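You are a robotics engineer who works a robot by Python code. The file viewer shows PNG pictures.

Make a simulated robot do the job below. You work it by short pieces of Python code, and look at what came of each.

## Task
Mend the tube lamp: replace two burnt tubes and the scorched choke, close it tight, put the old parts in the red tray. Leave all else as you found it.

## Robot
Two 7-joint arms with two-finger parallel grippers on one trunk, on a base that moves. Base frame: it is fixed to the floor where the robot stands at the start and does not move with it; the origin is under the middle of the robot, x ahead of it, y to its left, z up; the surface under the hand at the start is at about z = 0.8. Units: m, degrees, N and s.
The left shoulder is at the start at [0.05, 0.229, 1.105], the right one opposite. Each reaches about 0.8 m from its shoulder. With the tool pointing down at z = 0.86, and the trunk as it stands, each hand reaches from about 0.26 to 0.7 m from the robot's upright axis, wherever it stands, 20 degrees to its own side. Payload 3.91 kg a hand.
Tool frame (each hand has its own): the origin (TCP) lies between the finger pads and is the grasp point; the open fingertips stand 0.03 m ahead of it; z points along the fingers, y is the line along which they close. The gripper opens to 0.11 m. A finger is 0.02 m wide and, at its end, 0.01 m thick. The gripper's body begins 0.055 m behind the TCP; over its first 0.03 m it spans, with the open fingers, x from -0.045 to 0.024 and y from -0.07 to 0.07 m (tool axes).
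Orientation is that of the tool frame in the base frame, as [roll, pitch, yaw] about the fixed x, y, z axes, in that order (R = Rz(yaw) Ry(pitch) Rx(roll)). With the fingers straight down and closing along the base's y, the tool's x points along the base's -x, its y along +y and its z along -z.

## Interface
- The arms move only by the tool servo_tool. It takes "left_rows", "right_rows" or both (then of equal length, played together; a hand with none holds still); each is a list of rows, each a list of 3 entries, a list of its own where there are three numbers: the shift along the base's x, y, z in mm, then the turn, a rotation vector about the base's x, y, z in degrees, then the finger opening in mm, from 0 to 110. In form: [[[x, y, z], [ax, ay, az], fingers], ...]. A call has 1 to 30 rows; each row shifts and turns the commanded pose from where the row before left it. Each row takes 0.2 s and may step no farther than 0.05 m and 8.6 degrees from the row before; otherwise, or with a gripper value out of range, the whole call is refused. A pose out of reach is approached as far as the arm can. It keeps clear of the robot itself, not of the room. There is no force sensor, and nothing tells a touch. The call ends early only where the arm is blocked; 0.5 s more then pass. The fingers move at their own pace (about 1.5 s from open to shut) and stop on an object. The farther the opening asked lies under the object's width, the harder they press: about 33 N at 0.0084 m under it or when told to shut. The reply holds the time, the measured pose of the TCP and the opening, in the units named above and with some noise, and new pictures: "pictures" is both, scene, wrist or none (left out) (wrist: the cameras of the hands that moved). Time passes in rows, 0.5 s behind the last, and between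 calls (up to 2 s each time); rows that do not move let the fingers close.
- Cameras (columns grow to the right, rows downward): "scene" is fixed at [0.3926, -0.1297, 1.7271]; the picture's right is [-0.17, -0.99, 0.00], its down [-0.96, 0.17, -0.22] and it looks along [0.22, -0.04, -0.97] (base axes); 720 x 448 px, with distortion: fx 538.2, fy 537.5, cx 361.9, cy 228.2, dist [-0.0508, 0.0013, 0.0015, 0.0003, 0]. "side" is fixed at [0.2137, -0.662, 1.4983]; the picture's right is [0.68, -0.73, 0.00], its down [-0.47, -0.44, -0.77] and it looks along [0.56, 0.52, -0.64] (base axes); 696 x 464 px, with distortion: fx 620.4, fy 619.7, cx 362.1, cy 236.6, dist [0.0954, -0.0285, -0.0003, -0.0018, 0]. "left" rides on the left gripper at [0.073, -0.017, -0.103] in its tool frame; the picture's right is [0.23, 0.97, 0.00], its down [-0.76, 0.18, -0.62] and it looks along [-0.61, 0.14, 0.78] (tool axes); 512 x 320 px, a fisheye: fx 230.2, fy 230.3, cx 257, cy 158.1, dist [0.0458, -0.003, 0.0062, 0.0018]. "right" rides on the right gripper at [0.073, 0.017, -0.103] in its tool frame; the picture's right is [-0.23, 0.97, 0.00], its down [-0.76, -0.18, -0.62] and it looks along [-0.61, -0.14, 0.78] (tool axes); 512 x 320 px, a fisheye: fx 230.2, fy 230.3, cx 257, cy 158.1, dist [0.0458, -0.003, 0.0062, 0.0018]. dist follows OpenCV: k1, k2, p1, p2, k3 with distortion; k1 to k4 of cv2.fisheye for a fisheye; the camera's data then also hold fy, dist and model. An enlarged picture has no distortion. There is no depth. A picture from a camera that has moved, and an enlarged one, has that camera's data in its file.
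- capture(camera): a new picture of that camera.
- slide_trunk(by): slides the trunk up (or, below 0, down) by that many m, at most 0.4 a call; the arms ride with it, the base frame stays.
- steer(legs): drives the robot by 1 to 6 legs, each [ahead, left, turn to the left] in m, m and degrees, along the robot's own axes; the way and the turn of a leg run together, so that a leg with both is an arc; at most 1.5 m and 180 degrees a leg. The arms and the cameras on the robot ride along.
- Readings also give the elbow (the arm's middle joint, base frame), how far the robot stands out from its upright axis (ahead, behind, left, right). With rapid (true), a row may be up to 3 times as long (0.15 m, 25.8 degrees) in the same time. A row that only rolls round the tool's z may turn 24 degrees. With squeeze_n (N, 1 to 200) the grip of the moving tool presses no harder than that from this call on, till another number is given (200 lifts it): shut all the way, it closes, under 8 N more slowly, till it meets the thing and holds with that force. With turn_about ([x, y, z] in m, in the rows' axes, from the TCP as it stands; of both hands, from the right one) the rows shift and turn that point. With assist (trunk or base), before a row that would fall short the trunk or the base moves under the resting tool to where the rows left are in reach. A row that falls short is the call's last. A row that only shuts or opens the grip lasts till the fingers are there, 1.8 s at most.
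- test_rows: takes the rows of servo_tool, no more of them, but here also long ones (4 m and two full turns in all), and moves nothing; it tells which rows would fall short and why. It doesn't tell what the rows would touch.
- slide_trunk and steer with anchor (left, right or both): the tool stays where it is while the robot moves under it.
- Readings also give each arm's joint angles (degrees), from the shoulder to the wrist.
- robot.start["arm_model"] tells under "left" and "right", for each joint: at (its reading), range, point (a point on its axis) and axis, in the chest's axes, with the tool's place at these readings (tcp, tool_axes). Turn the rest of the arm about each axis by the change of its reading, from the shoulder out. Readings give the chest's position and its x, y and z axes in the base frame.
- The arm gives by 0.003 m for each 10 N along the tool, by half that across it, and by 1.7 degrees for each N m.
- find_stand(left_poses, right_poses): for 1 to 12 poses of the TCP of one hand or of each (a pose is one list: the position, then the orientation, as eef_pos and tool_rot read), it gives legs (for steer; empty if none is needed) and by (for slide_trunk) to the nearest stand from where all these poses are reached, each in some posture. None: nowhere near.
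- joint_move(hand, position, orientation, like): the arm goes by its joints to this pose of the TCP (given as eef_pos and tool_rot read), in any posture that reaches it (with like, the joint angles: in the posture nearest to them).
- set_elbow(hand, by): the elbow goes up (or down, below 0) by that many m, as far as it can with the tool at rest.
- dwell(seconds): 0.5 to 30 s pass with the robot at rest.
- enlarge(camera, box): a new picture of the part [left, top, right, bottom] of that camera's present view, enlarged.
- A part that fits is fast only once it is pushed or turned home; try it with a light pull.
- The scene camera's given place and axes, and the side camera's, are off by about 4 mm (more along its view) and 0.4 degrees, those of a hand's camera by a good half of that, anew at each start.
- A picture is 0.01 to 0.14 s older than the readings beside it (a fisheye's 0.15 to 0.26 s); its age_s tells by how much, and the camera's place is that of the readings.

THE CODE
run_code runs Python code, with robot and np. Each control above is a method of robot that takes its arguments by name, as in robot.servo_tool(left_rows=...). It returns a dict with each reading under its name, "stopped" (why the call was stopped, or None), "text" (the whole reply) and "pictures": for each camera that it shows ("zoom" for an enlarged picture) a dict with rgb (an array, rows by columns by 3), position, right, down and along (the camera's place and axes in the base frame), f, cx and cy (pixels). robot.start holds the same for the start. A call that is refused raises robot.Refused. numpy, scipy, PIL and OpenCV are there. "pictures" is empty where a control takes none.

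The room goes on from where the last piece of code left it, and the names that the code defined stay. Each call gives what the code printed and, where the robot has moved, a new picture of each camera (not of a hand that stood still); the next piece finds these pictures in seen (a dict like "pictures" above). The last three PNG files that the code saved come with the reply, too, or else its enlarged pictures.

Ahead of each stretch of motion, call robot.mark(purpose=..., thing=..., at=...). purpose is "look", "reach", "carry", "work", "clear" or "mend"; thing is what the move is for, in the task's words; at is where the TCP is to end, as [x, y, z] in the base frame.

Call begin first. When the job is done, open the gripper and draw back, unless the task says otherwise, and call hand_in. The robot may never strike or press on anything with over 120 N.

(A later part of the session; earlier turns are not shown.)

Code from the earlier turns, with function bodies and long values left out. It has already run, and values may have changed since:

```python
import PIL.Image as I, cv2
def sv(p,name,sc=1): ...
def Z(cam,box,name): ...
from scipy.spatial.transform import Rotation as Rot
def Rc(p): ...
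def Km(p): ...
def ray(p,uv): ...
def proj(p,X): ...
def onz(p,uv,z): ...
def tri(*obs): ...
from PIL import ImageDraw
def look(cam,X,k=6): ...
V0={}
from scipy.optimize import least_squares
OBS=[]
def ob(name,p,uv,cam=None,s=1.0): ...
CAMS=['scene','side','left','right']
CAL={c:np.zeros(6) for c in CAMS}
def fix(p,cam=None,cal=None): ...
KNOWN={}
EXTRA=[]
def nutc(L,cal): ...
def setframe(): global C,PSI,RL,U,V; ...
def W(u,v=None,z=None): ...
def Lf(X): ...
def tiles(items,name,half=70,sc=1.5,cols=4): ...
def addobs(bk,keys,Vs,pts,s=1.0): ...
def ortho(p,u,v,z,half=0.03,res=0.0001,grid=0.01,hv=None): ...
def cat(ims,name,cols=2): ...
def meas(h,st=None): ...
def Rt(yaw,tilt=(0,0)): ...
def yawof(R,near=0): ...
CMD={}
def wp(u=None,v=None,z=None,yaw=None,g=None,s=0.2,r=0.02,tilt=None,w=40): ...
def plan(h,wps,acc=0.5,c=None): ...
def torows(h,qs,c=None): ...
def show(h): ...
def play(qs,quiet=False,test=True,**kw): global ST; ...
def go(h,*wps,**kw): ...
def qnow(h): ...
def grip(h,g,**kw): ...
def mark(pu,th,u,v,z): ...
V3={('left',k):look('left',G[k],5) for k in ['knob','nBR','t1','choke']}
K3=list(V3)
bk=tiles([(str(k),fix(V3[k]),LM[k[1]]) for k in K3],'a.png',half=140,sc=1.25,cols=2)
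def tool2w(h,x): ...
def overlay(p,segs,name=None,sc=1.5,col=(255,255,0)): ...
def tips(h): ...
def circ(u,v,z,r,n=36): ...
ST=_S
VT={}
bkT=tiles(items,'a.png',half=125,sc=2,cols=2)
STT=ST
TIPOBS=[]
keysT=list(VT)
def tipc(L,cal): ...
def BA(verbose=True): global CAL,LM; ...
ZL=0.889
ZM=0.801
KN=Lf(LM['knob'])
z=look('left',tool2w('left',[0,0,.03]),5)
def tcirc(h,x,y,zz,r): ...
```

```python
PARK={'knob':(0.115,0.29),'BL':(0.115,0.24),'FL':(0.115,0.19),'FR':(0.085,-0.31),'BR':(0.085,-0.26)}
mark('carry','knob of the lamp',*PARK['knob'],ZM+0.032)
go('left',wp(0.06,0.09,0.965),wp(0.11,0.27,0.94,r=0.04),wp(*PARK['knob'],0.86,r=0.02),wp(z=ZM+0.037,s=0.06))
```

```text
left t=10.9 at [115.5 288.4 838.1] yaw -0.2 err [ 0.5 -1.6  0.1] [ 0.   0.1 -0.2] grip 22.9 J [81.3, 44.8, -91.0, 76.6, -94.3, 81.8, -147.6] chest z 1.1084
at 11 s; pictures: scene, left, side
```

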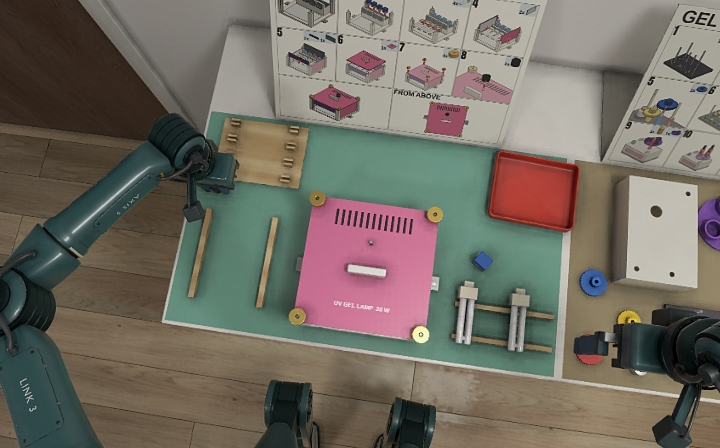

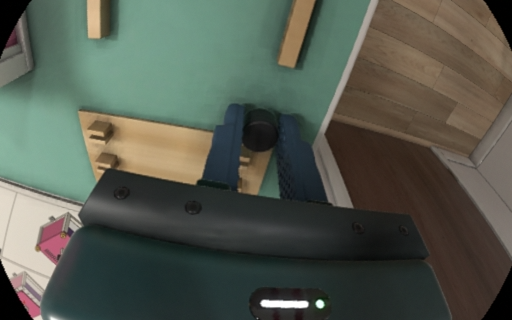

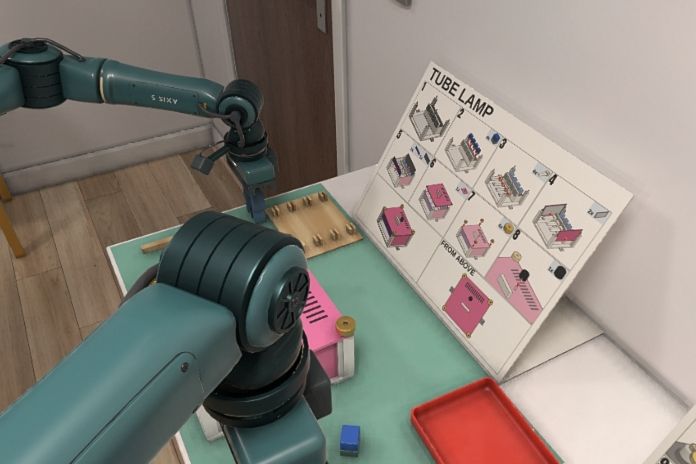

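```python
a=look('scene',W(0.10,0.19,0.8),4);b=look('left',W(0.10,0.19,0.8),2.2)
cat([ortho(p,0.11,0.19,0.801,half=0.06,res=0.0002) for p in (a,b)],'a.png')
z=look('scene',W(KN[0],0,0.895),6);overlay(z,[circ(KN[0],0,ZL,0.003),circ(KN[0],0,ZL+.01,0.003)],'b.png',1.5)
```

```text
at 11 s; pictures: a.png, b.png
```

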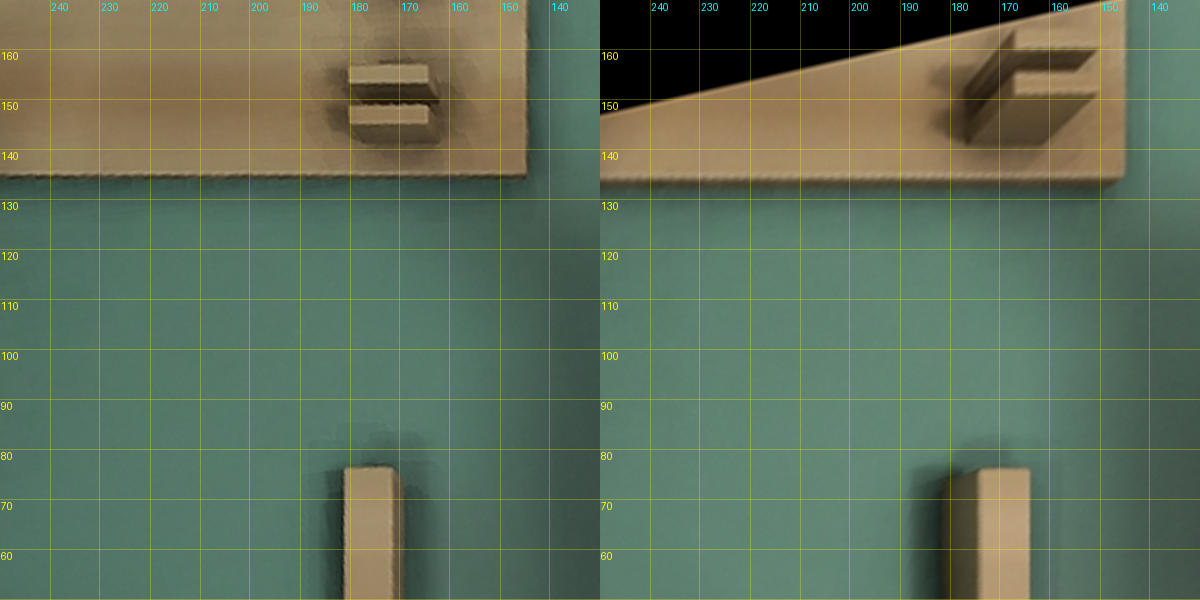

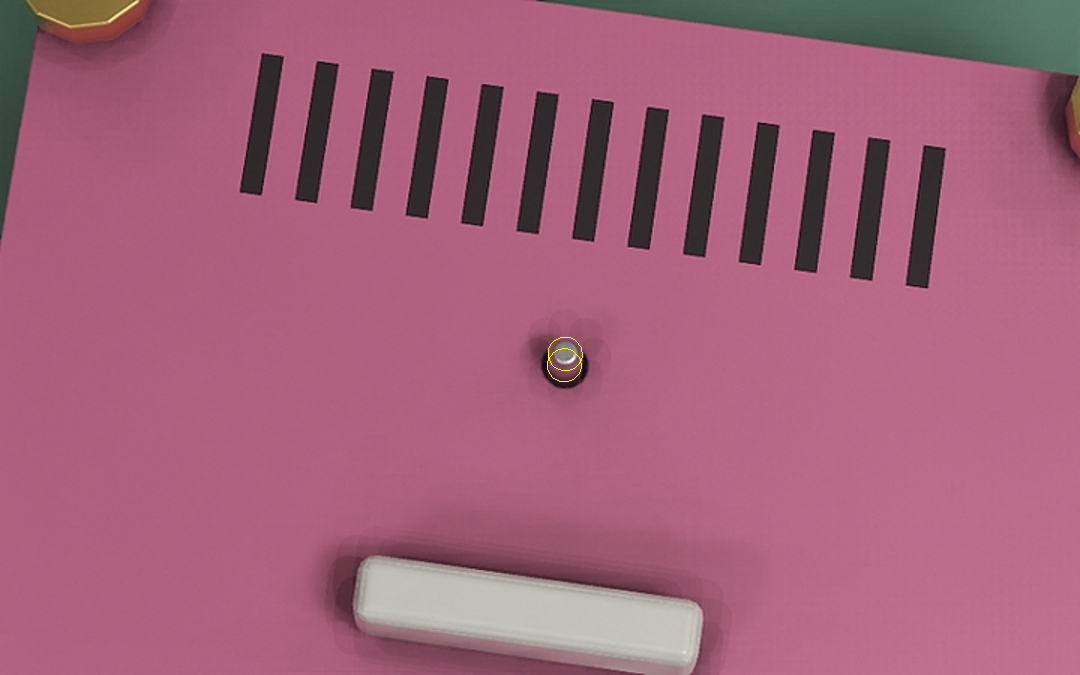

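```python
ZM=0.799
go('left',wp(z=0.830,s=0.02))
PK={'knob':(meas('left'),qnow('left'))}
mark('clear','knob of the lamp',*PARK['knob'],0.87)
grip('left',42)
z=look('left',tool2w('left',[0,0,.03]),4)
overlay(z,[tcirc('left',-0.001,0,0.016,0.0115),tcirc('left',-0.001,0,0.032,0.0115)],'a.png',1)
# joint 7 room over the nuts
for h,k in [('left','BL'),('left','FL'),('right','FR'),('right','BR')]:
    n=Lf(LM['n'+k])
    for y in ([-30,-50,-70,-90,-110,200,240,280,300] if h=='left' else [-200,-240,-280,-300,30,50,70,90]):
        qs=plan(h,[wp(z=0.96) if h=='left' else wp(z=1.05),wp(n[0],n[1],0.96,y/2),wp(z=0.921,yaw=y)]);qs=qs[::int(np.ceil(len(qs)/12))]+[qs[-1]]
        t=robot.test_rows(**{h+'_rows':torows(h,qs)[0]})['text'];print(h,k,y,t[:150])
```

```text
left t=12.2 at [115.4 288.9 830.7] yaw -0.2 err [ 0.4 -1.1  0.7] [ 0.  -0.  -0.2] grip 22.9 J [80.5, 44.7, -91.1, 76.2, -94.7, 81.0, -147.8] chest z 1.1084
left t=12.7 at [115.4 289.  830.6] yaw -0.2 err [ 0.4 -1.   0.6] [ 0.  -0.  -0.2] grip 41.9 J [80.5, 44.7, -91.1, 76.2, -94.7, 81.0, -147.8] chest z 1.1083
left BL -30 every row is in reach
left BL -50 every row is in reach
left BL -70 left hand would fall short: row 7, 8, 9 (row 7: joint 7 at its end (1 is at the shoulder); short by 0.014 m and 13.0 degrees; another posture of the a
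left BL -90 left hand would fall short: row 6, 7, 8, 9, 10 (row 6: joint 7 at its end (1 is at the shoulder); short by 0.008 m and 3.0 degrees; another posture of
left BL -110 left hand would fall short: row 6, 7, 8, 9, 10, 11 (row 6: joint 7 at its end (1 is at the shoulder); short by 0.028 m and 8.0 degrees; another postur
left BL 200 every row is in reach
left BL 240 every row is in reach
left BL 280 every row is in reach
left BL 300 every row is in reach
left FL -30 every row is in reach
left FL -50 every row is in reach
left FL -70 every row is in reach
left FL -90 left hand would fall short: row 10, 11 (row 10: joint 7 at its end (1 is at the shoulder); short by 0.006 m and 7.0 degrees; another posture of the ar
left FL -110 left hand would fall short: row 9, 10, 11 (row 9: joint 7 at its end (1 is at the shoulder); short by 0.008 m and 13.0 degrees; another posture of the
left FL 200 every row is in reach
left FL 240 every row is in reach
left FL 280 every row is in reach
left FL 300 left hand would fall short: row 12 (row 12: joint 3, 7 at its end (1 is at the shoulder); short by 0.005 m and 9.0 degrees; another posture of the arm
right FR -200 right hand would fall short: row 9, 10, 11 (row 9: joint 1, 2 at its end (1 is at the shoulder); short by 0.01 m and 24.0 degrees; another posture of 
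right FR -240 right hand would fall short: row 10, 11, 12 (row 10: joint 1, 2 at its end (1 is at the shoulder); short by 0.005 m and 12.0 degrees; another posture 
right FR -280 right hand would fall short: row 9, 10, 11 (row 9: joint 1, 2 at its end (1 is at the shoulder); short by 0.007 m and 20.0 degrees; another posture of
right FR -300 right hand would fall short: row 9, 10, 11 (row 9: joint 1, 2 at its end (1 is at the shoulder); short by 0.004 m and 8.0 degrees; another posture of 
right FR 30 right hand would fall short: row 10 (row 10: joint 1, 2 at its end (1 is at the shoulder); short by 0.015 m and 6.0 degrees; another posture of the ar
right FR 50 right hand would fall short: row 10 (row 10: joint 1, 2 at its end (1 is at the shoulder); short by 0.007 m and 4.0 degrees; another posture of the ar
right FR 70 right hand would fall short: row 7, 8 (row 7: joint 1, 2 at its end (1 is at the shoulder); short by 0.014 m and 12.0 degrees; another posture of the 
right FR 90 right hand would fall short: row 7, 8, 9 (row 7: joint 1, 2 at its end (1 is at the shoulder); short by 0.011 m and 12.0 degrees; another posture of t
right BR -200 right hand would fall short: row 5, 6, 7, 8, 9, 10, 11 (row 5: joint 1, 2 at its end (1 is at the shoulder); short by 0.047 m and 15.0 degrees; anothe
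right BR -240 right hand would fall short: row 6, 7, 8, 9, 10, 11, 12 (row 6: joint 1, 2 at its end (1 is at the shoulder); short by 0.062 m and 23.0 degrees; anoth
right BR -280 right hand would fall short: row 5, 6, 7, 8, 9, 10, 11 (row 5: joint 1, 2 at its end (1 is at the shoulder); short by 0.036 m and 16.0 degrees; anothe
right BR -300 right hand would fall short: row 5, 6, 7, 8, 9, 10, 11 (row 5: joint 1, 2 at its end (1 is at the shoulder); short by 0.022 m and 10.0 degrees; anothe
right BR 30 right hand would fall short: row 8, 9, 10 (row 8: joint 1, 2 at its end (1 is at the shoulder); short by 0.028 m and 1.0 degrees; another posture of t
right BR 50 right hand would fall short: row 5, 6, 7, 8 (row 5: joint 1, 2 at its end (1 is at the shoulder); short by 0.05 m and 4.0 degrees; another posture of 
right BR 70 right hand would fall short: row 5, 6, 7, 8, 9 (row 5: joint 1, 2 at its end (1 is at the shoulder); short by 0.057 m and 6.0 degrees; another posture
right BR 90 right hand would fall short: row 5, 6, 7, 8, 9 (row 5: joint 1, 2 at its end (1 is at the shoulder); short by 0.063 m and 9.0 degrees; another posture
at 13 s; pictures: scene, left, side, a.png
```

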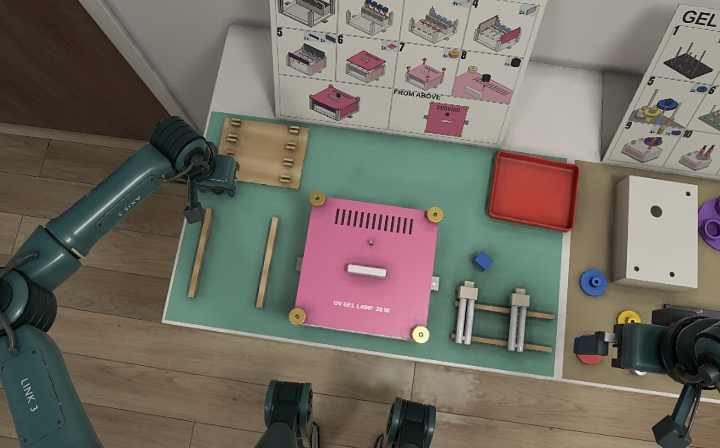

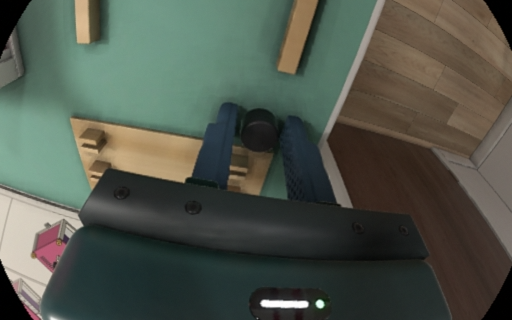

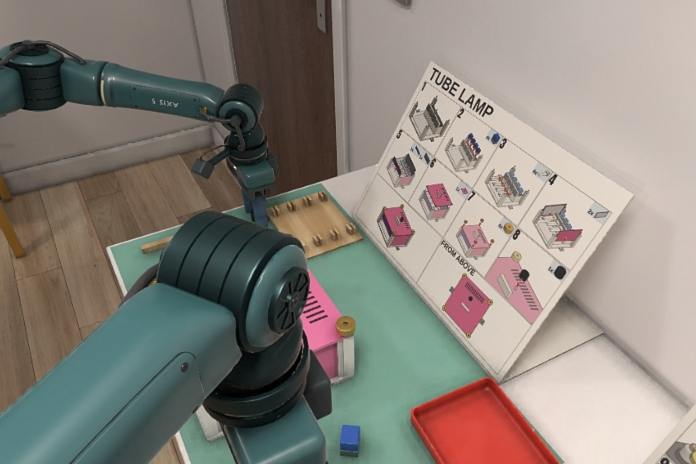

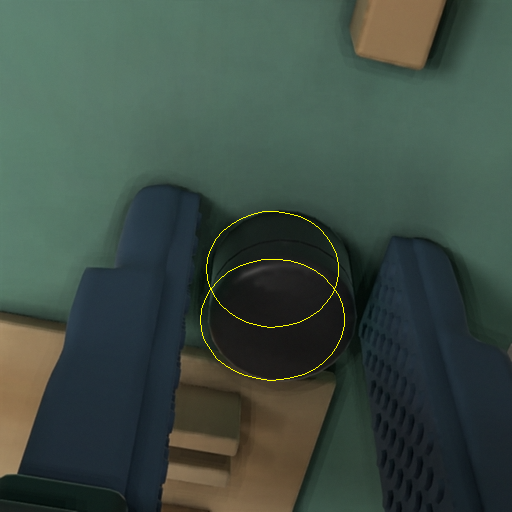

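```python
def nutfit(p,u,v,z,r0=0.0125):
    # radial edge search on the rectified top face, fit centre and 12-fold phase
    res=0.0001;half=0.02;im=np.array(ortho(p,u,v,z,half,res,0)).astype(np.float32)
    f=cv2.GaussianBlur(im,(0,0),1.5);A=np.radians(np.arange(0,360,2.));rr=np.arange(r0-0.002,r0+0.002,0.00005)
    x=(half-np.outer(np.sin(A),rr))/res-.5;y=(half-np.outer(np.cos(A),rr))/res-.5
    s=cv2.remap(f,x.astype(np.float32),y.astype(np.float32),cv2.INTER_LINEAR)
    sc=(s[...,0]+s[...,1])/2-s[...,2]+ (s[...,0]-abs(s[...,0]-1.3*s[...,1]))*0.5
    e=rr[:-1][np.argmin(np.diff(sc,axis=1),1)]
    def m(x): 
        d=(A-x[3]+np.pi/12)%(np.pi/6)-np.pi/12; return (x[2]/np.cos(d)+x[0]*np.cos(A)+x[1]*np.sin(A)-e)*1e4
    b=min((least_squares(m,[0,0,r0,np.radians(a)],loss='cauchy',x_scale=[1e-3,1e-3,1e-3,.1]) for a in(0,7,15,22)),key=lambda s:s.cost).x
    return u+b[0],v+b[1],b[2],np.degrees(b[3])%30
def nutimg(p,u,v,z,ph,r=0.0125):
    im=ortho(p,u,v,z,0.02,0.0001,0);d=ImageDraw.Draw(im);a=np.radians(ph+15+30*np.arange(13));R=r/np.cos(np.pi/12)
    for t in a: x,y=200-R*np.sin(t)*1e4,200-R*np.cos(t)*1e4;d.ellipse([x-2,y-2,x+2,y+2],outline=(0,0,255))
    return im
NUT={};ims=[]
for k in('BL','BR','FL','FR'):
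    n=Lf(LM['n'+k]);f=nutfit(V0['scene',k],*n);NUT[k]=dict(u=n[0],v=n[1],z=n[2],ph=f[3]);print(k,np.round(f,4));ims.append(nutimg(V0['scene',k],f[0],f[1],n[2],f[3],f[2]))
cat(ims,'a.png')
AM=robot.start['arm_model']
def fk(h,q):
    m=AM[h];R=np.eye(3);t=np.zeros(3);pts=[]
    for a,p,d in zip(m['axis'],m['point'],np.array(q)-m['at']):
        p=np.array(p);pts.append(R@p+t);Ri=Rot.from_rotvec(np.array(a)*np.radians(d)).as_matrix();t=t+R@(p-Ri@p);R=R@Ri
    return R@np.array(m['tcp'])+t,R@np.array(m['tool_axes']).T,np.array(pts)
def ik(h,p,R,q0,w=0.0002):
    Rc_=np.array(ST['chest axes']).T;pc=Rc_.T@(p-ST['chest position']);Rr=Rc_.T@R;rg=np.array(AM[h]['range'])
    def f(q): a,b,_=fk(h,q);return np.r_[(a-pc)*10,Rot.from_matrix(b@Rr.T).as_rotvec()*3,(q-q0)*w]
    s=least_squares(f,np.clip(q0,rg[:,0]+1,rg[:,1]-1),bounds=(rg[:,0],rg[:,1]));return s.x,np.abs(s.fun[:6]).max()
for s3 in(1,-1):
  for s5 in(1,-1):
    q0=np.array([93,25,85*s3,100,85*s5,92,0.]);q,e=ik('right',W(-0.095,-0.095,0.96),Rt(-180),q0);print(q.round(0),round(e,3),fk('right',q)[2][3])
```

```text
BL [ 0.0948  0.0948  0.0125 15.3405]
BR [ 0.0948 -0.095   0.0125 15.0828]
FL [-0.0949  0.0949  0.0125 14.8617]
FR [-0.095  -0.0949  0.0126 15.2604]
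[146. -23. 147. 126.  61.  63. -66.] 1.564 [ 0.2261 -0.1179  0.2306]
[ 71.  29. -61. 125. -94. 115.  90.] 0.0 [ 0.3161 -0.3656 -0.0839]
[ 152.    5. -147.  125.  -31.   38.   53.] 0.0 [ 0.209  -0.2478  0.2662]
[ 97.  35. -89. 125. -82.  91.  89.] 0.0 [ 0.3119 -0.3927  0.0332]
at 13 s; pictures: a.png
```

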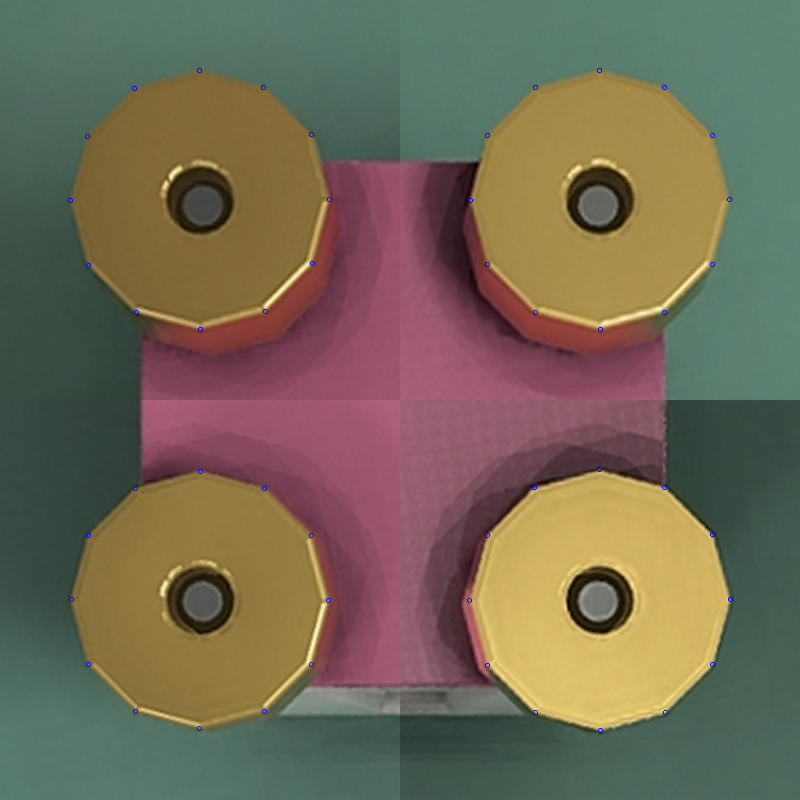

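```python
ZN=0.923
n=NUT['BL']
mark('reach','back-left nut of the lamp',n['u'],n['v'],ZN)
go('left',wp(z=0.88,s=0.15),wp(0.11,0.24,0.955,-10,r=0.03),wp(n['u'],n['v'],0.955,-45,r=0.015),wp(z=0.94,s=0.08))
```

```text
left t=15.4 at [ 94.1  96.3 939. ] yaw -45.1 err [-0.7  1.4 -1. ] [-0.2  0.2 -0.1] grip 41.9 J [91.6, 24.1, -88.0, 80.3, -88.9, 92.9, -168.4] chest z 1.1059
at 15 s; pictures: scene, left, side
```

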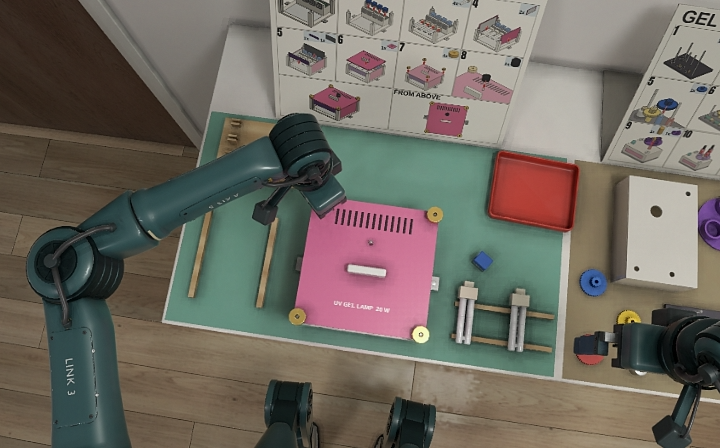

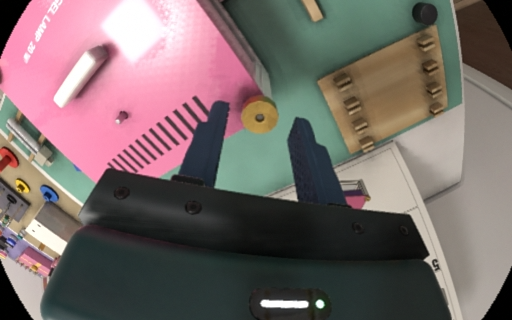

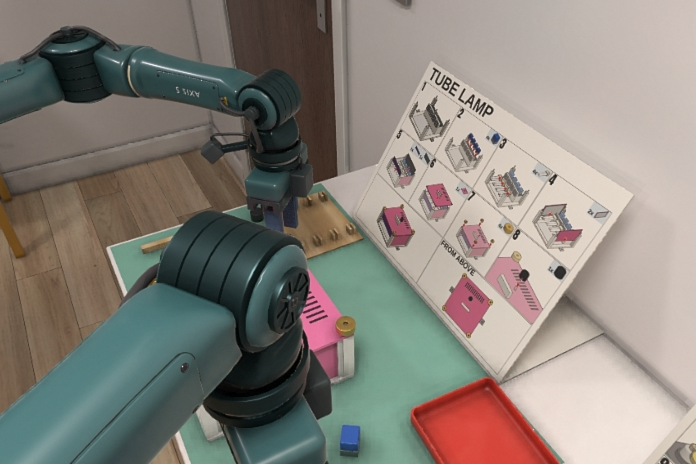

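```python
z=look('left',LM['nBL'],5);f=nutfit(z,n['u'],n['v'],n['z']);print(np.round(f,4))
overlay(z,[circ(n['u'],n['v'],n['z'],0.013),circ(n['u'],n['v'],n['z']-0.011,0.013)]+tips('left'),'a.png',1.5)
ZB1=z
```

```text
[ 0.0952  0.0953  0.0125 15.4067]
at 15 s; pictures: a.png
```

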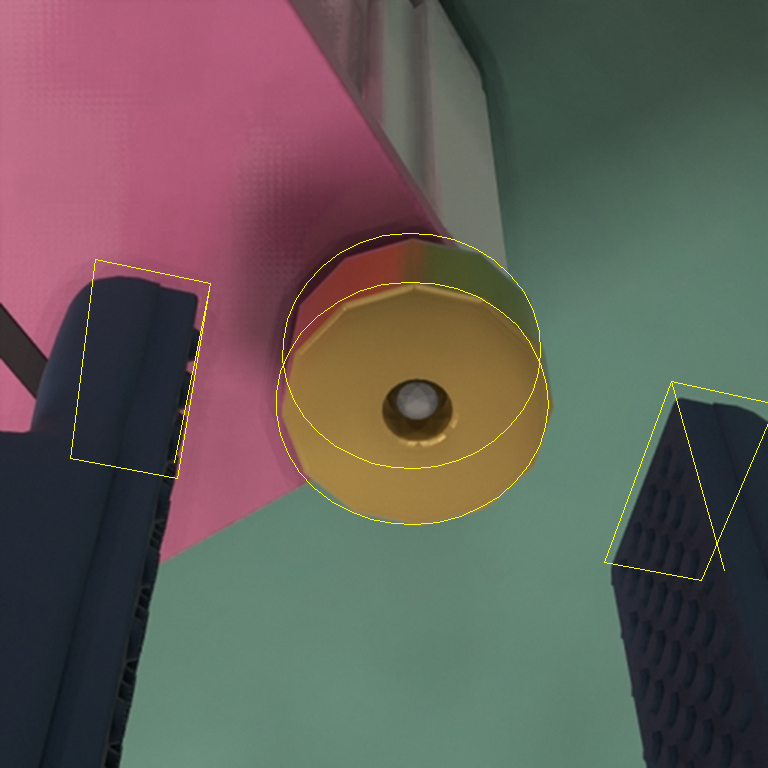

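```python
ob('nBL',z,proj(fix(z),W(f[0],f[1],n['z']))[0])
go('left',wp(n['u']+0.0007,n['v']-0.0006,ZN+0.0007,g=38,s=0.04))
grip('left',0)
def turn(h,dy,dz=0,step=20,**kw):
    q=qnow(h);N=int(np.ceil(abs(dy)/step))
    if N>=3:
        w=np.r_[0.5,np.ones(N-1),0.5]
    else: w=np.ones(N)
    fr=np.cumsum(w)/w.sum();qs=[]
    for x in fr: a=q.copy();a[3]+=dy*x;a[2]+=dz*x;qs.append(a)
    play({h:qs},**kw)
mark('work','back-left nut of the lamp',n['u'],n['v'],ZN)
turn('left',90,step=15)
z=look('left',LM['nBL'],5);print(np.round(nutfit(z,n['u'],n['v'],n['z']),4));sv(z,'a.png')
```

```text
left t=16.7 at [ 97.4  93.1 923.3] yaw -45.1 err [ 1.8 -1.2 -0.4] [-0.1  0.1 -0.1] grip 38.8 J [90.1, 23.6, -88.7, 79.6, -90.0, 91.3, -168.6] chest z 1.1059
left t=17.5 at [ 97.2  93.2 923. ] yaw -45.1 err [ 1.7 -1.1 -0.7] [-0.1  0.1 -0.1] grip 24.8 J [90.1, 23.7, -88.7, 79.7, -90.1, 91.3, -168.6] chest z 1.1059
left t=19.3 at [ 96.9  95.6 923.8] yaw 44.8 err [1.3 1.3 0.1] [ 0.3 -0.4 -0.2] grip 24.8 J [90.2, 24.1, -89.3, 80.4, -90.4, 90.9, -78.4] chest z 1.107
[ 0.0954  0.0959  0.0124 13.8724]
at 19 s; pictures: scene, left, side, a.png
```

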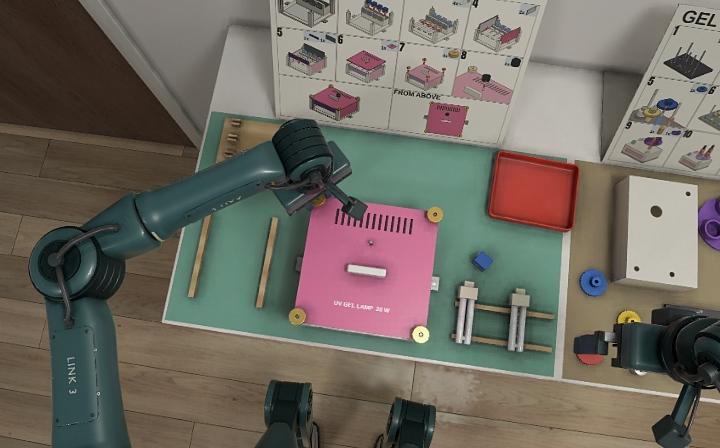

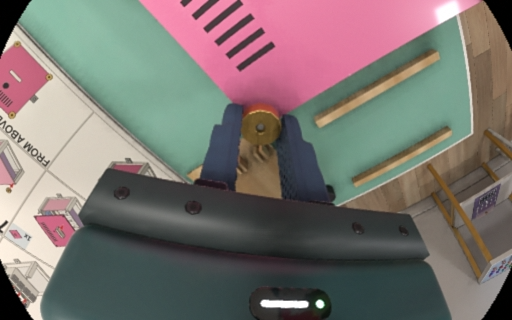

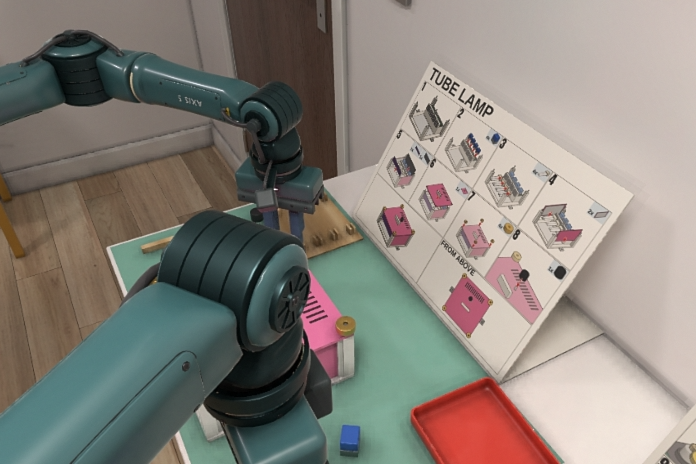

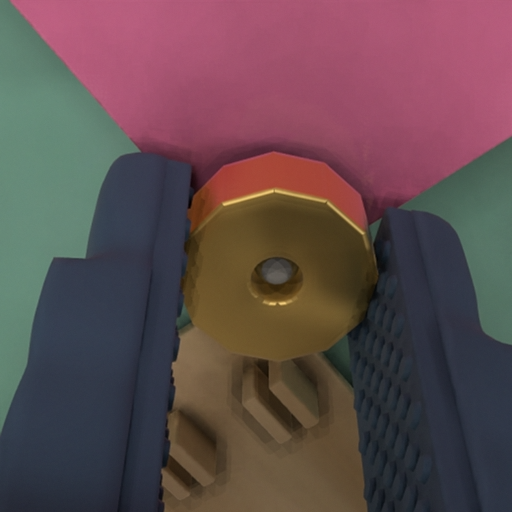

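```python
try:
    turn('left',120,0.0007,step=20)
except robot.Refused as e:
    print('refused',e)
z=look('left',LM['nBL'],5);print(np.round(nutfit(z,n['u'],n['v'],n['z']),4));sv(z,'a.png')
```

```text
left t=21.0 at [ 93.7  94.9 923.5] yaw 164.8 err [-1.9  0.6 -0.9] [ 0.2  0.4 -0.2] grip 24.8 J [91.1, 24.0, -90.3, 80.3, -88.9, 90.6, 41.5] chest z 1.1053
[0.0929 0.0952 0.0124 6.187 ]
at 21 s; pictures: scene, left, side, a.png
```

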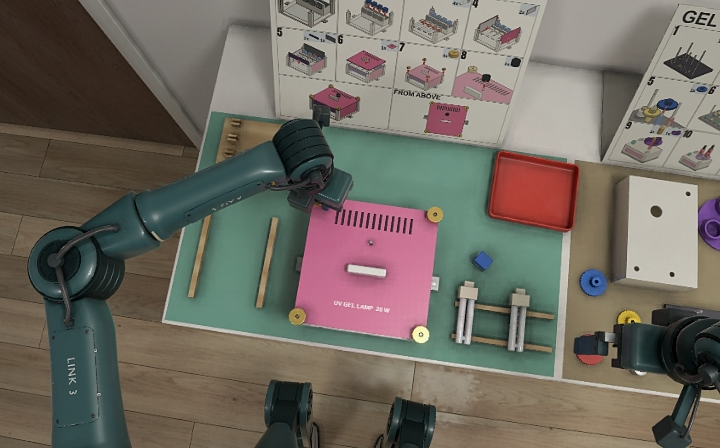

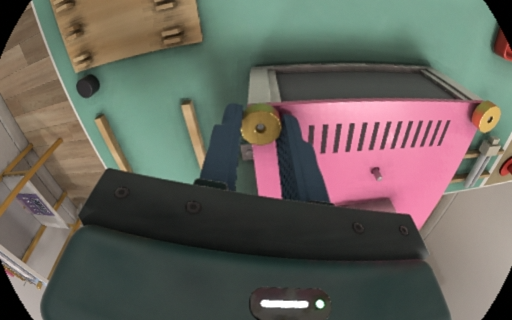

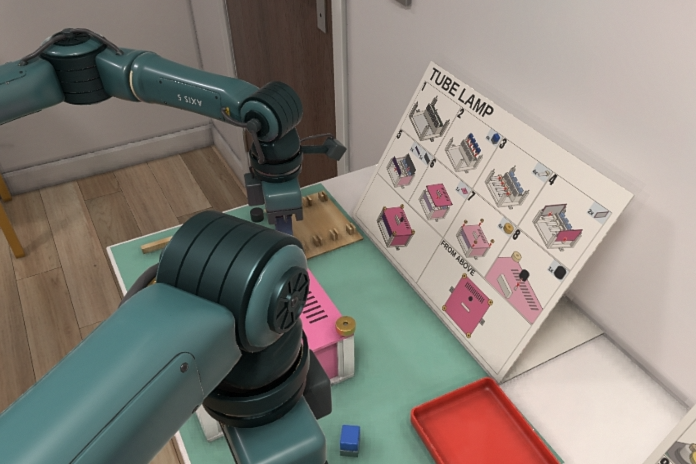

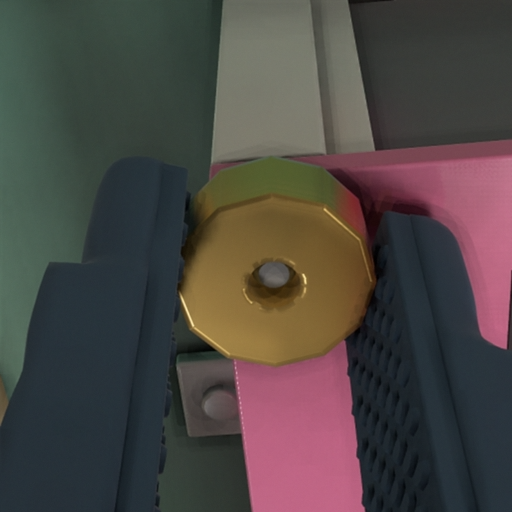

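```python
ZA=[z]
turn('left',120,0.0005,step=20)
z=look('left',LM['nBL'],5);print(np.round(nutfit(z,n['u'],n['v'],n['z']),4));sv(z,'a.png');ZA.append(z)
go('left',wp(z=qnow('left')[2]+0.003,s=0.015))
z=look('left',LM['nBL'],5);print(np.round(nutfit(z,n['u'],n['v'],n['z']),4));sv(z,'b.png');ZA.append(z)
```

```text
left t=22.8 at [ 95.6  93.2 924.3] yaw 285.3 err [-0.  -1.1 -0.6] [-0.2  0.1  0.3] grip 24.8 J [92.5, 23.8, -92.0, 80.0, -87.3, 89.2, 161.9] chest z 1.1036
[ 0.0961  0.0952  0.0125 12.6008]
left t=23.4 at [ 95.5  93.2 924.3] yaw 285.2 err [-0.1 -1.1 -3.6] [-0.3  0.   0.2] grip 24.8 J [92.6, 23.9, -92.0, 80.2, -87.4, 89.2, 161.9] chest z 1.1039
[ 0.096   0.0951  0.0125 14.3012]
at 23 s; pictures: scene, left, side, a.png, b.png
```

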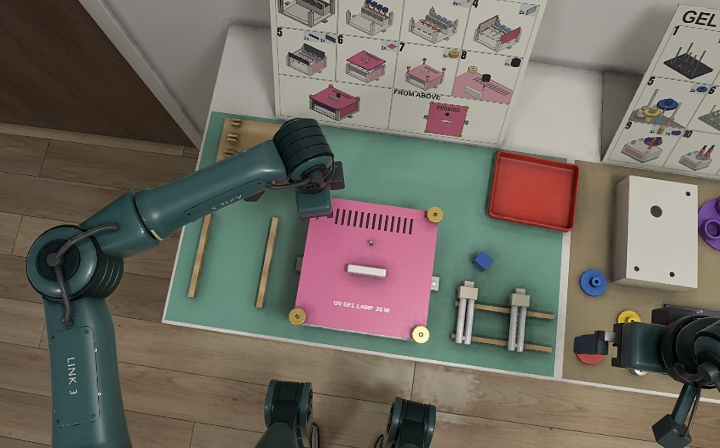

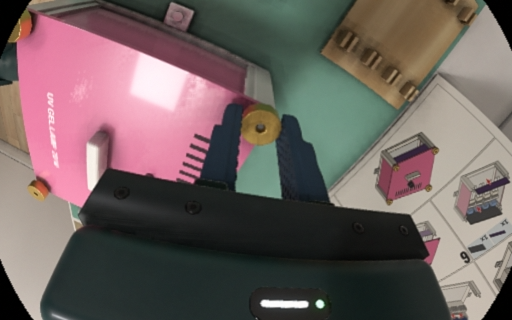

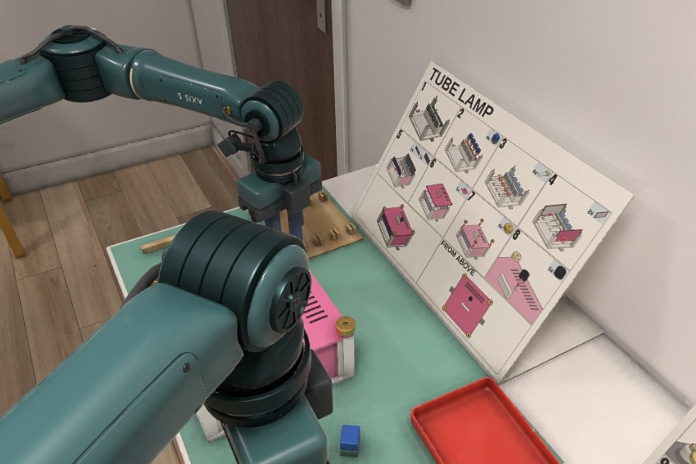

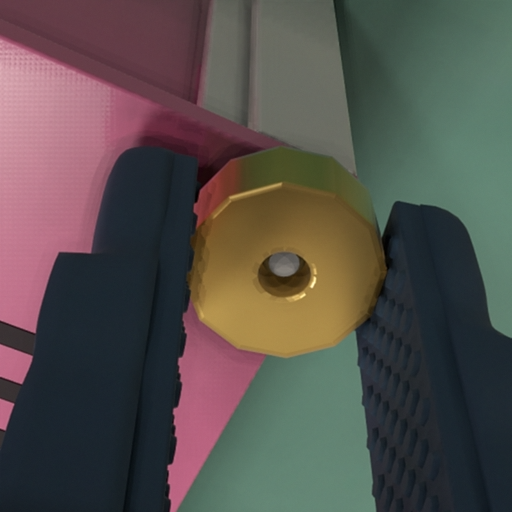

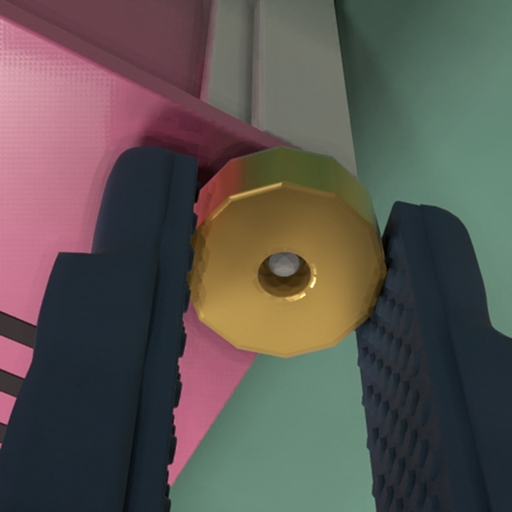

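```python
def regrip(h,dy,zz,g=36,uv=None):
    q=qnow(h);q[2]=zz
    if uv is not None: q[:2]=uv
    a=q.copy();a[6]=g
    play({h:[q,a]},quiet=True) if abs(qnow(h)[2]-zz)>0.0012 else play({h:[a]},quiet=True)
    turn(h,dy,step=23,quiet=True)
    grip(h,0)
regrip('left',-330,0.9245,uv=(0.0952,0.0952))
turn('left',165,0.0025,step=22)
z=look('left',LM['nBL'],5);print(np.round(nutfit(z,n['u'],n['v'],n['z']+0.002),4));sv(z,'a.png');ZA.append(z)
```

```text
left t=30.2 at [ 96.4  95.3 924.2] yaw -44.8 err [ 1.2  0.1 -0.3] [-0.2  0.1  0.2] grip 23.7 J [90.1, 24.1, -88.7, 80.2, -89.9, 91.3, -168.3] chest z 1.108
left t=32.6 at [ 94.6  95.3 925.2] yaw 120.2 err [-0.6  0.1 -1.8] [-0.2 -0.   0.2] grip 23.1 J [91.0, 24.3, -89.6, 80.6, -89.2, 90.8, -3.0] chest z 1.1051
[0.0952 0.0952 0.0121 7.3315]
at 33 s; pictures: scene, left, side, a.png
```

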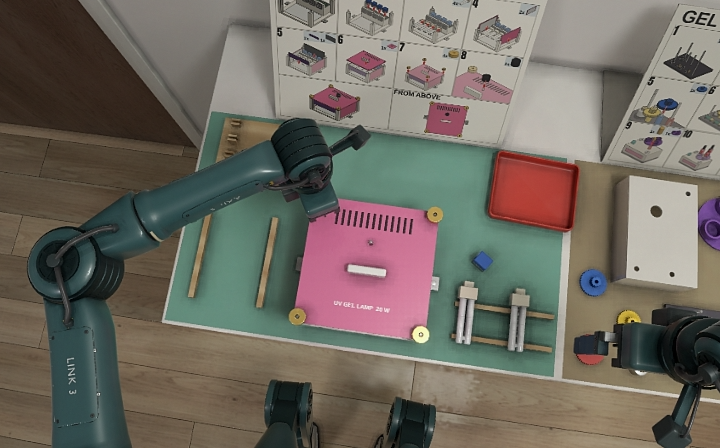

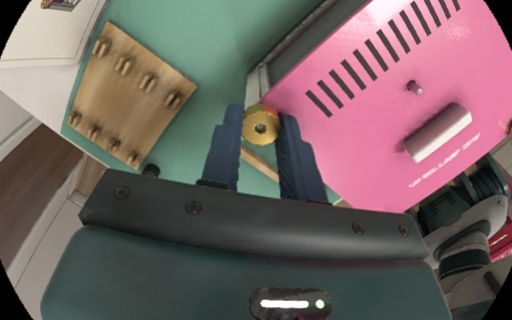

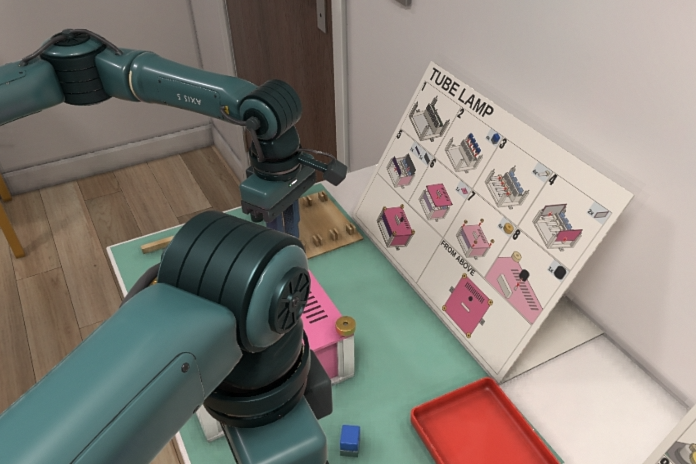

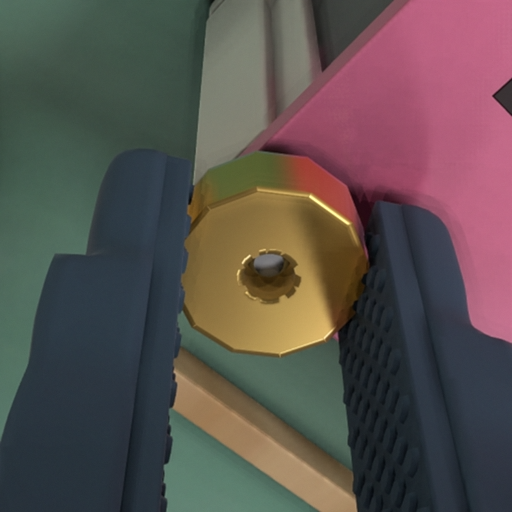

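```python
turn('left',165,0.0015,step=22)
z=look('left',LM['nBL'],5);print(np.round(nutfit(z,n['u'],n['v'],n['z']+0.003),4));sv(z,'a.png');ZA.append(z)
```

```text
left t=34.7 at [ 94.6  94.2 925.4] yaw 285.0 err [-0.6 -1.  -3.1] [-0.1 -0.1 -0. ] grip 23.1 J [93.1, 24.0, -92.5, 80.5, -87.1, 89.2, 161.9] chest z 1.1039
[ 0.094   0.0951  0.0124 21.2879]
at 35 s; pictures: scene, left, side, a.png
```

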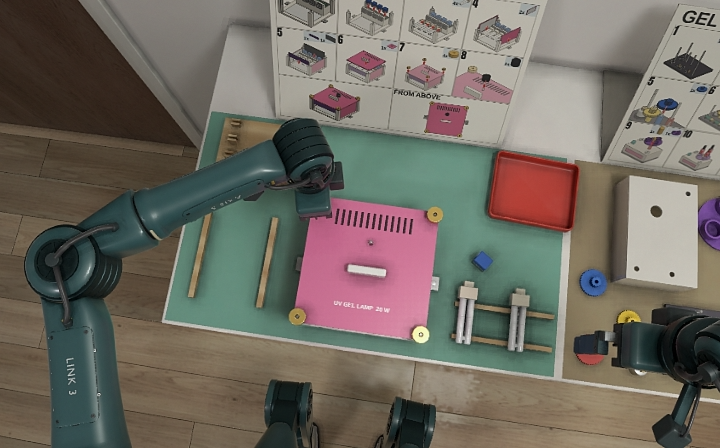

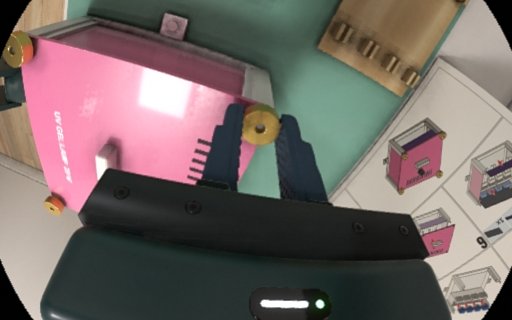

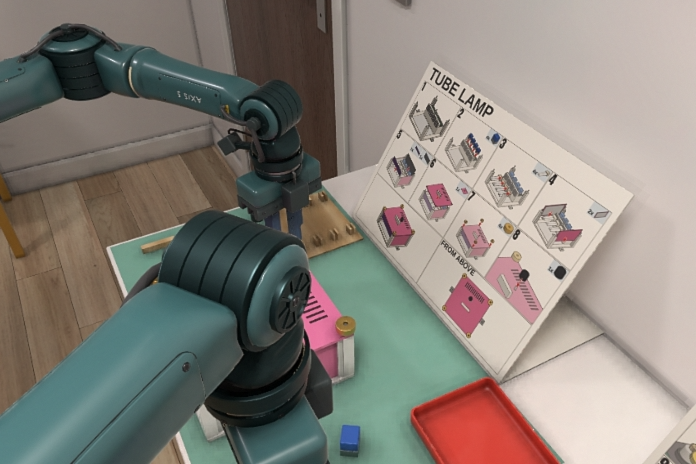

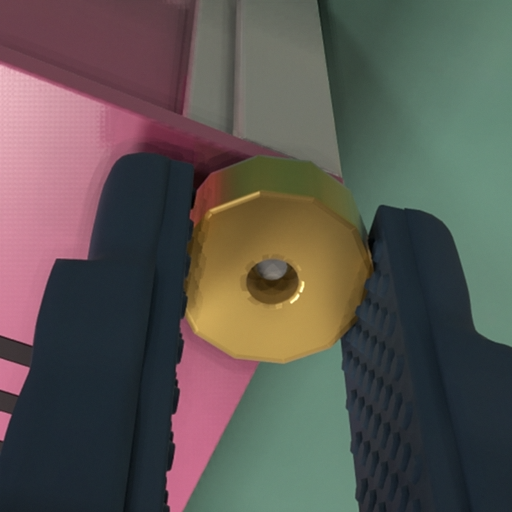

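```python
regrip('left',-330,0.9255)
turn('left',90,0.003,step=22)
for i in range(2):
    if Lf(meas('left')[0])[2]-qnow('left')[2]>-0.0012: break
    turn('left',120,0.0005,step=22)
z=look('left',LM['nBL'],5);print(np.round(nutfit(z,n['u'],n['v'],n['z']+0.004),4));sv(z,'a.png');ZA.append(z)
```

```text
left t=39.6 at [ 96.2  95.  926.8] yaw -45.0 err [ 1.  -0.2  1.3] [-0.1  0.  -0. ] grip 24.3 J [90.1, 24.1, -88.6, 80.4, -90.2, 91.4, -168.3] chest z 1.1073
left t=41.2 at [ 96.2  94.7 927.1] yaw 45.1 err [ 1.  -0.5 -1.4] [ 0.1 -0.1  0.1] grip 24.3 J [91.9, 24.0, -90.3, 80.5, -88.5, 90.8, -77.9] chest z 1.1025
left t=42.9 at [ 94.9  94.6 927.2] yaw 165.0 err [-0.3 -0.6 -1.8] [-0.2 -0.3 -0. ] grip 24.3 J [92.0, 24.2, -91.0, 80.7, -88.4, 89.9, 41.9] chest z 1.1073
left t=44.7 at [ 94.8  94.7 927.5] yaw 285.1 err [-0.4 -0.5 -2. ] [ 0.2 -0.   0.1] grip 24.3 J [93.9, 23.9, -93.1, 80.2, -86.4, 89.2, 161.8] chest z 1.1028
[ 0.0957  0.0953  0.0125 22.3031]
at 45 s; pictures: scene, side, a.png
```

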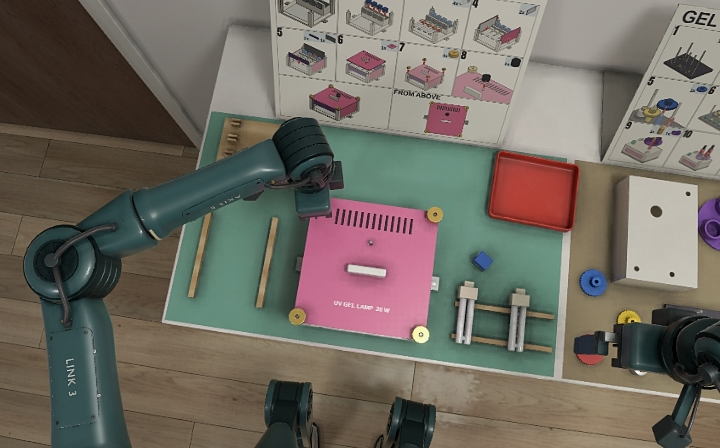

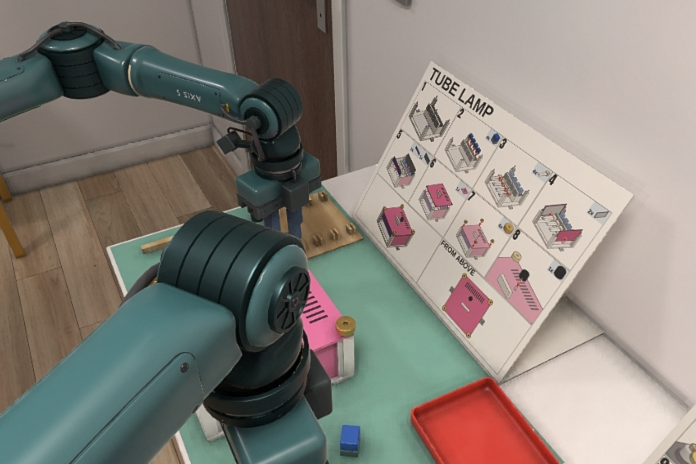

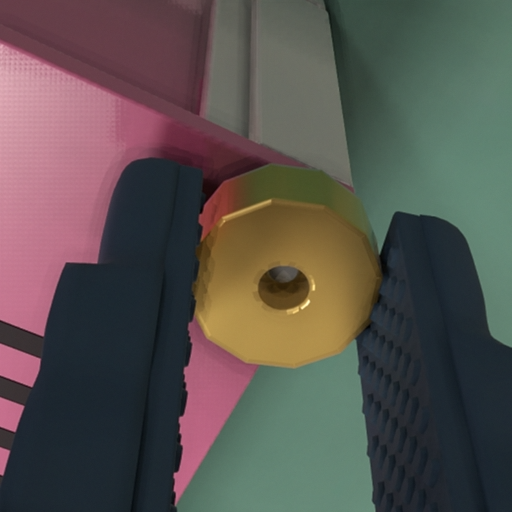

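```python
def zerr(h): return (Lf(meas(h)[0])[2]-qnow(h)[2])*1000
zz=0.9265
tot=990
for i in range(2):
    regrip('left',-330,zz)
    turn('left',330,0.0042,step=23);tot+=330;zz+=0.001
    print(tot)
    if zerr('left')>-1.3: break
z=look('left',LM['nBL'],5);print(np.round(nutfit(z,n['u'],n['v'],n['z']+0.005),4));sv(z,'a.png');ZA.append(z)
```

```text
left t=49.6 at [ 93.5  95.4 927.3] yaw -45.2 err [-1.7  0.2  0.8] [-0.  -0.1 -0.2] grip 24.5 J [90.4, 24.2, -88.7, 80.6, -90.0, 91.4, -168.3] chest z 1.1056
left t=53.2 at [ 94.6  95.3 927.3] yaw 284.9 err [-0.6  0.1 -3.4] [ 0.2 -0.  -0.1] grip 24.5 J [93.9, 24.1, -93.0, 80.5, -86.5, 89.3, 161.8] chest z 1.1021
1320
left t=58.1 at [ 95.1  95.8 929. ] yaw -45.1 err [-0.1  0.6  1.5] [-0.2  0.1 -0.1] grip 23.4 J [91.0, 24.3, -89.2, 80.5, -89.2, 91.1, -168.5] chest z 1.1064
left t=61.7 at [ 95.7  94.6 932.4] yaw 285.0 err [ 0.5 -0.6  0.7] [-0.2 -0.1 -0. ] grip 23.4 J [94.3, 24.0, -93.3, 80.3, -85.8, 89.0, 161.6] chest z 1.1051
1650
[ 0.0949  0.0958  0.0134 18.3735]
at 62 s; pictures: scene, left, side, a.png
```

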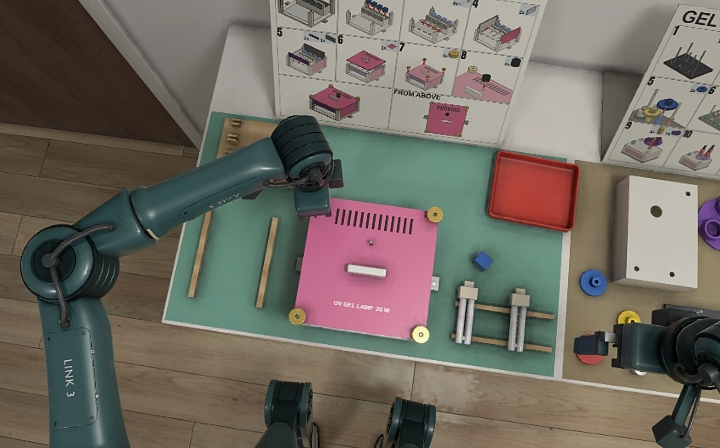

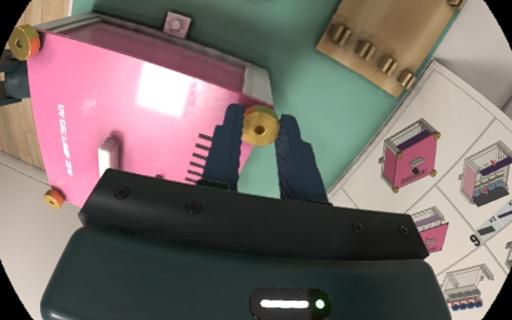

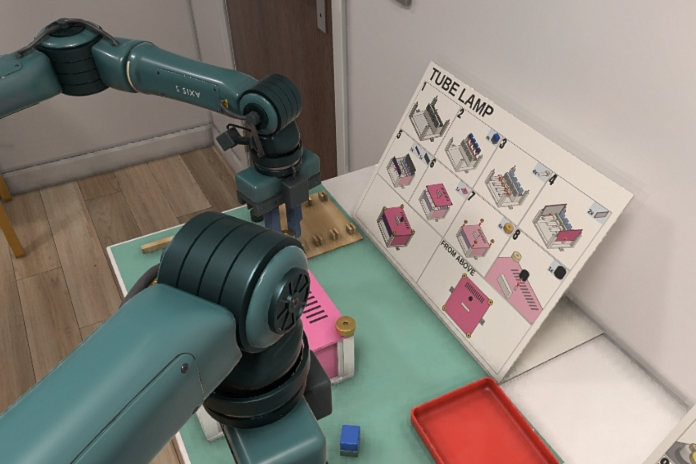

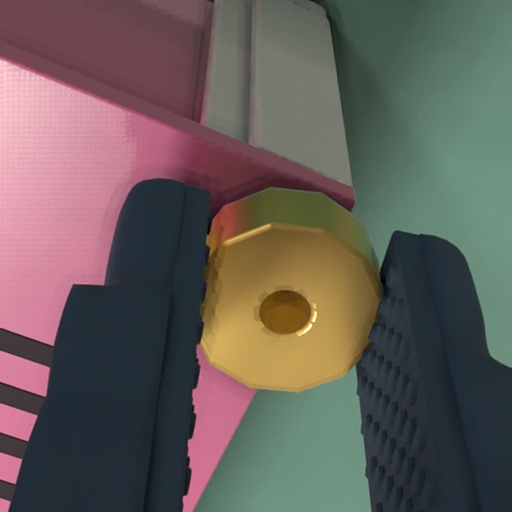

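```python
def nutin(h,zt=0.0227,zz=None):
    # nut top face in the tool frame, from the hand camera
    z=zz or look(h,tool2w(h,[0,0,.027]),5);X=Lf(tool2w(h,[0,0,zt]));f=nutfit(z,*X)
    p,R=meas(h);t=(W(f[0],f[1],X[2])-p)@R
    return t,f[2],(f[3]-yawof(R)+15)%30-15,z
mark('carry','back-left nut of the lamp',*PARK['BL'],0.832)
go('left',wp(z=0.95,s=0.05))
t,r,ph,z=nutin('left');print(t,r,ph)
overlay(z,[tcirc('left',t[0],t[1],0.0227,0.013),tcirc('left',t[0],t[1],0.0337,0.013)],'a.png',1.5)
try: go('left',wp(0.11,0.22,0.945,200,w=100,r=0.03),wp(*PARK['BL'],0.87,180,w=100),wp(z=0.8312,s=0.06))
except robot.Refused as e: print(e)
```

```text
left t=62.8 at [ 95.9  94.8 951.3] yaw 284.9 err [ 0.7 -0.4  1.3] [-0.1 -0.1 -0.1] grip 23.4 J [95.9, 23.8, -92.4, 79.8, -84.6, 90.9, 161.3] chest z 1.1051
[-0.0005 -0.0008  0.0227] 0.012490514995394886 6.560477197692194
row 2 steps farther than a row can; nothing moved
at 63 s; pictures: scene, left, side, a.png
```

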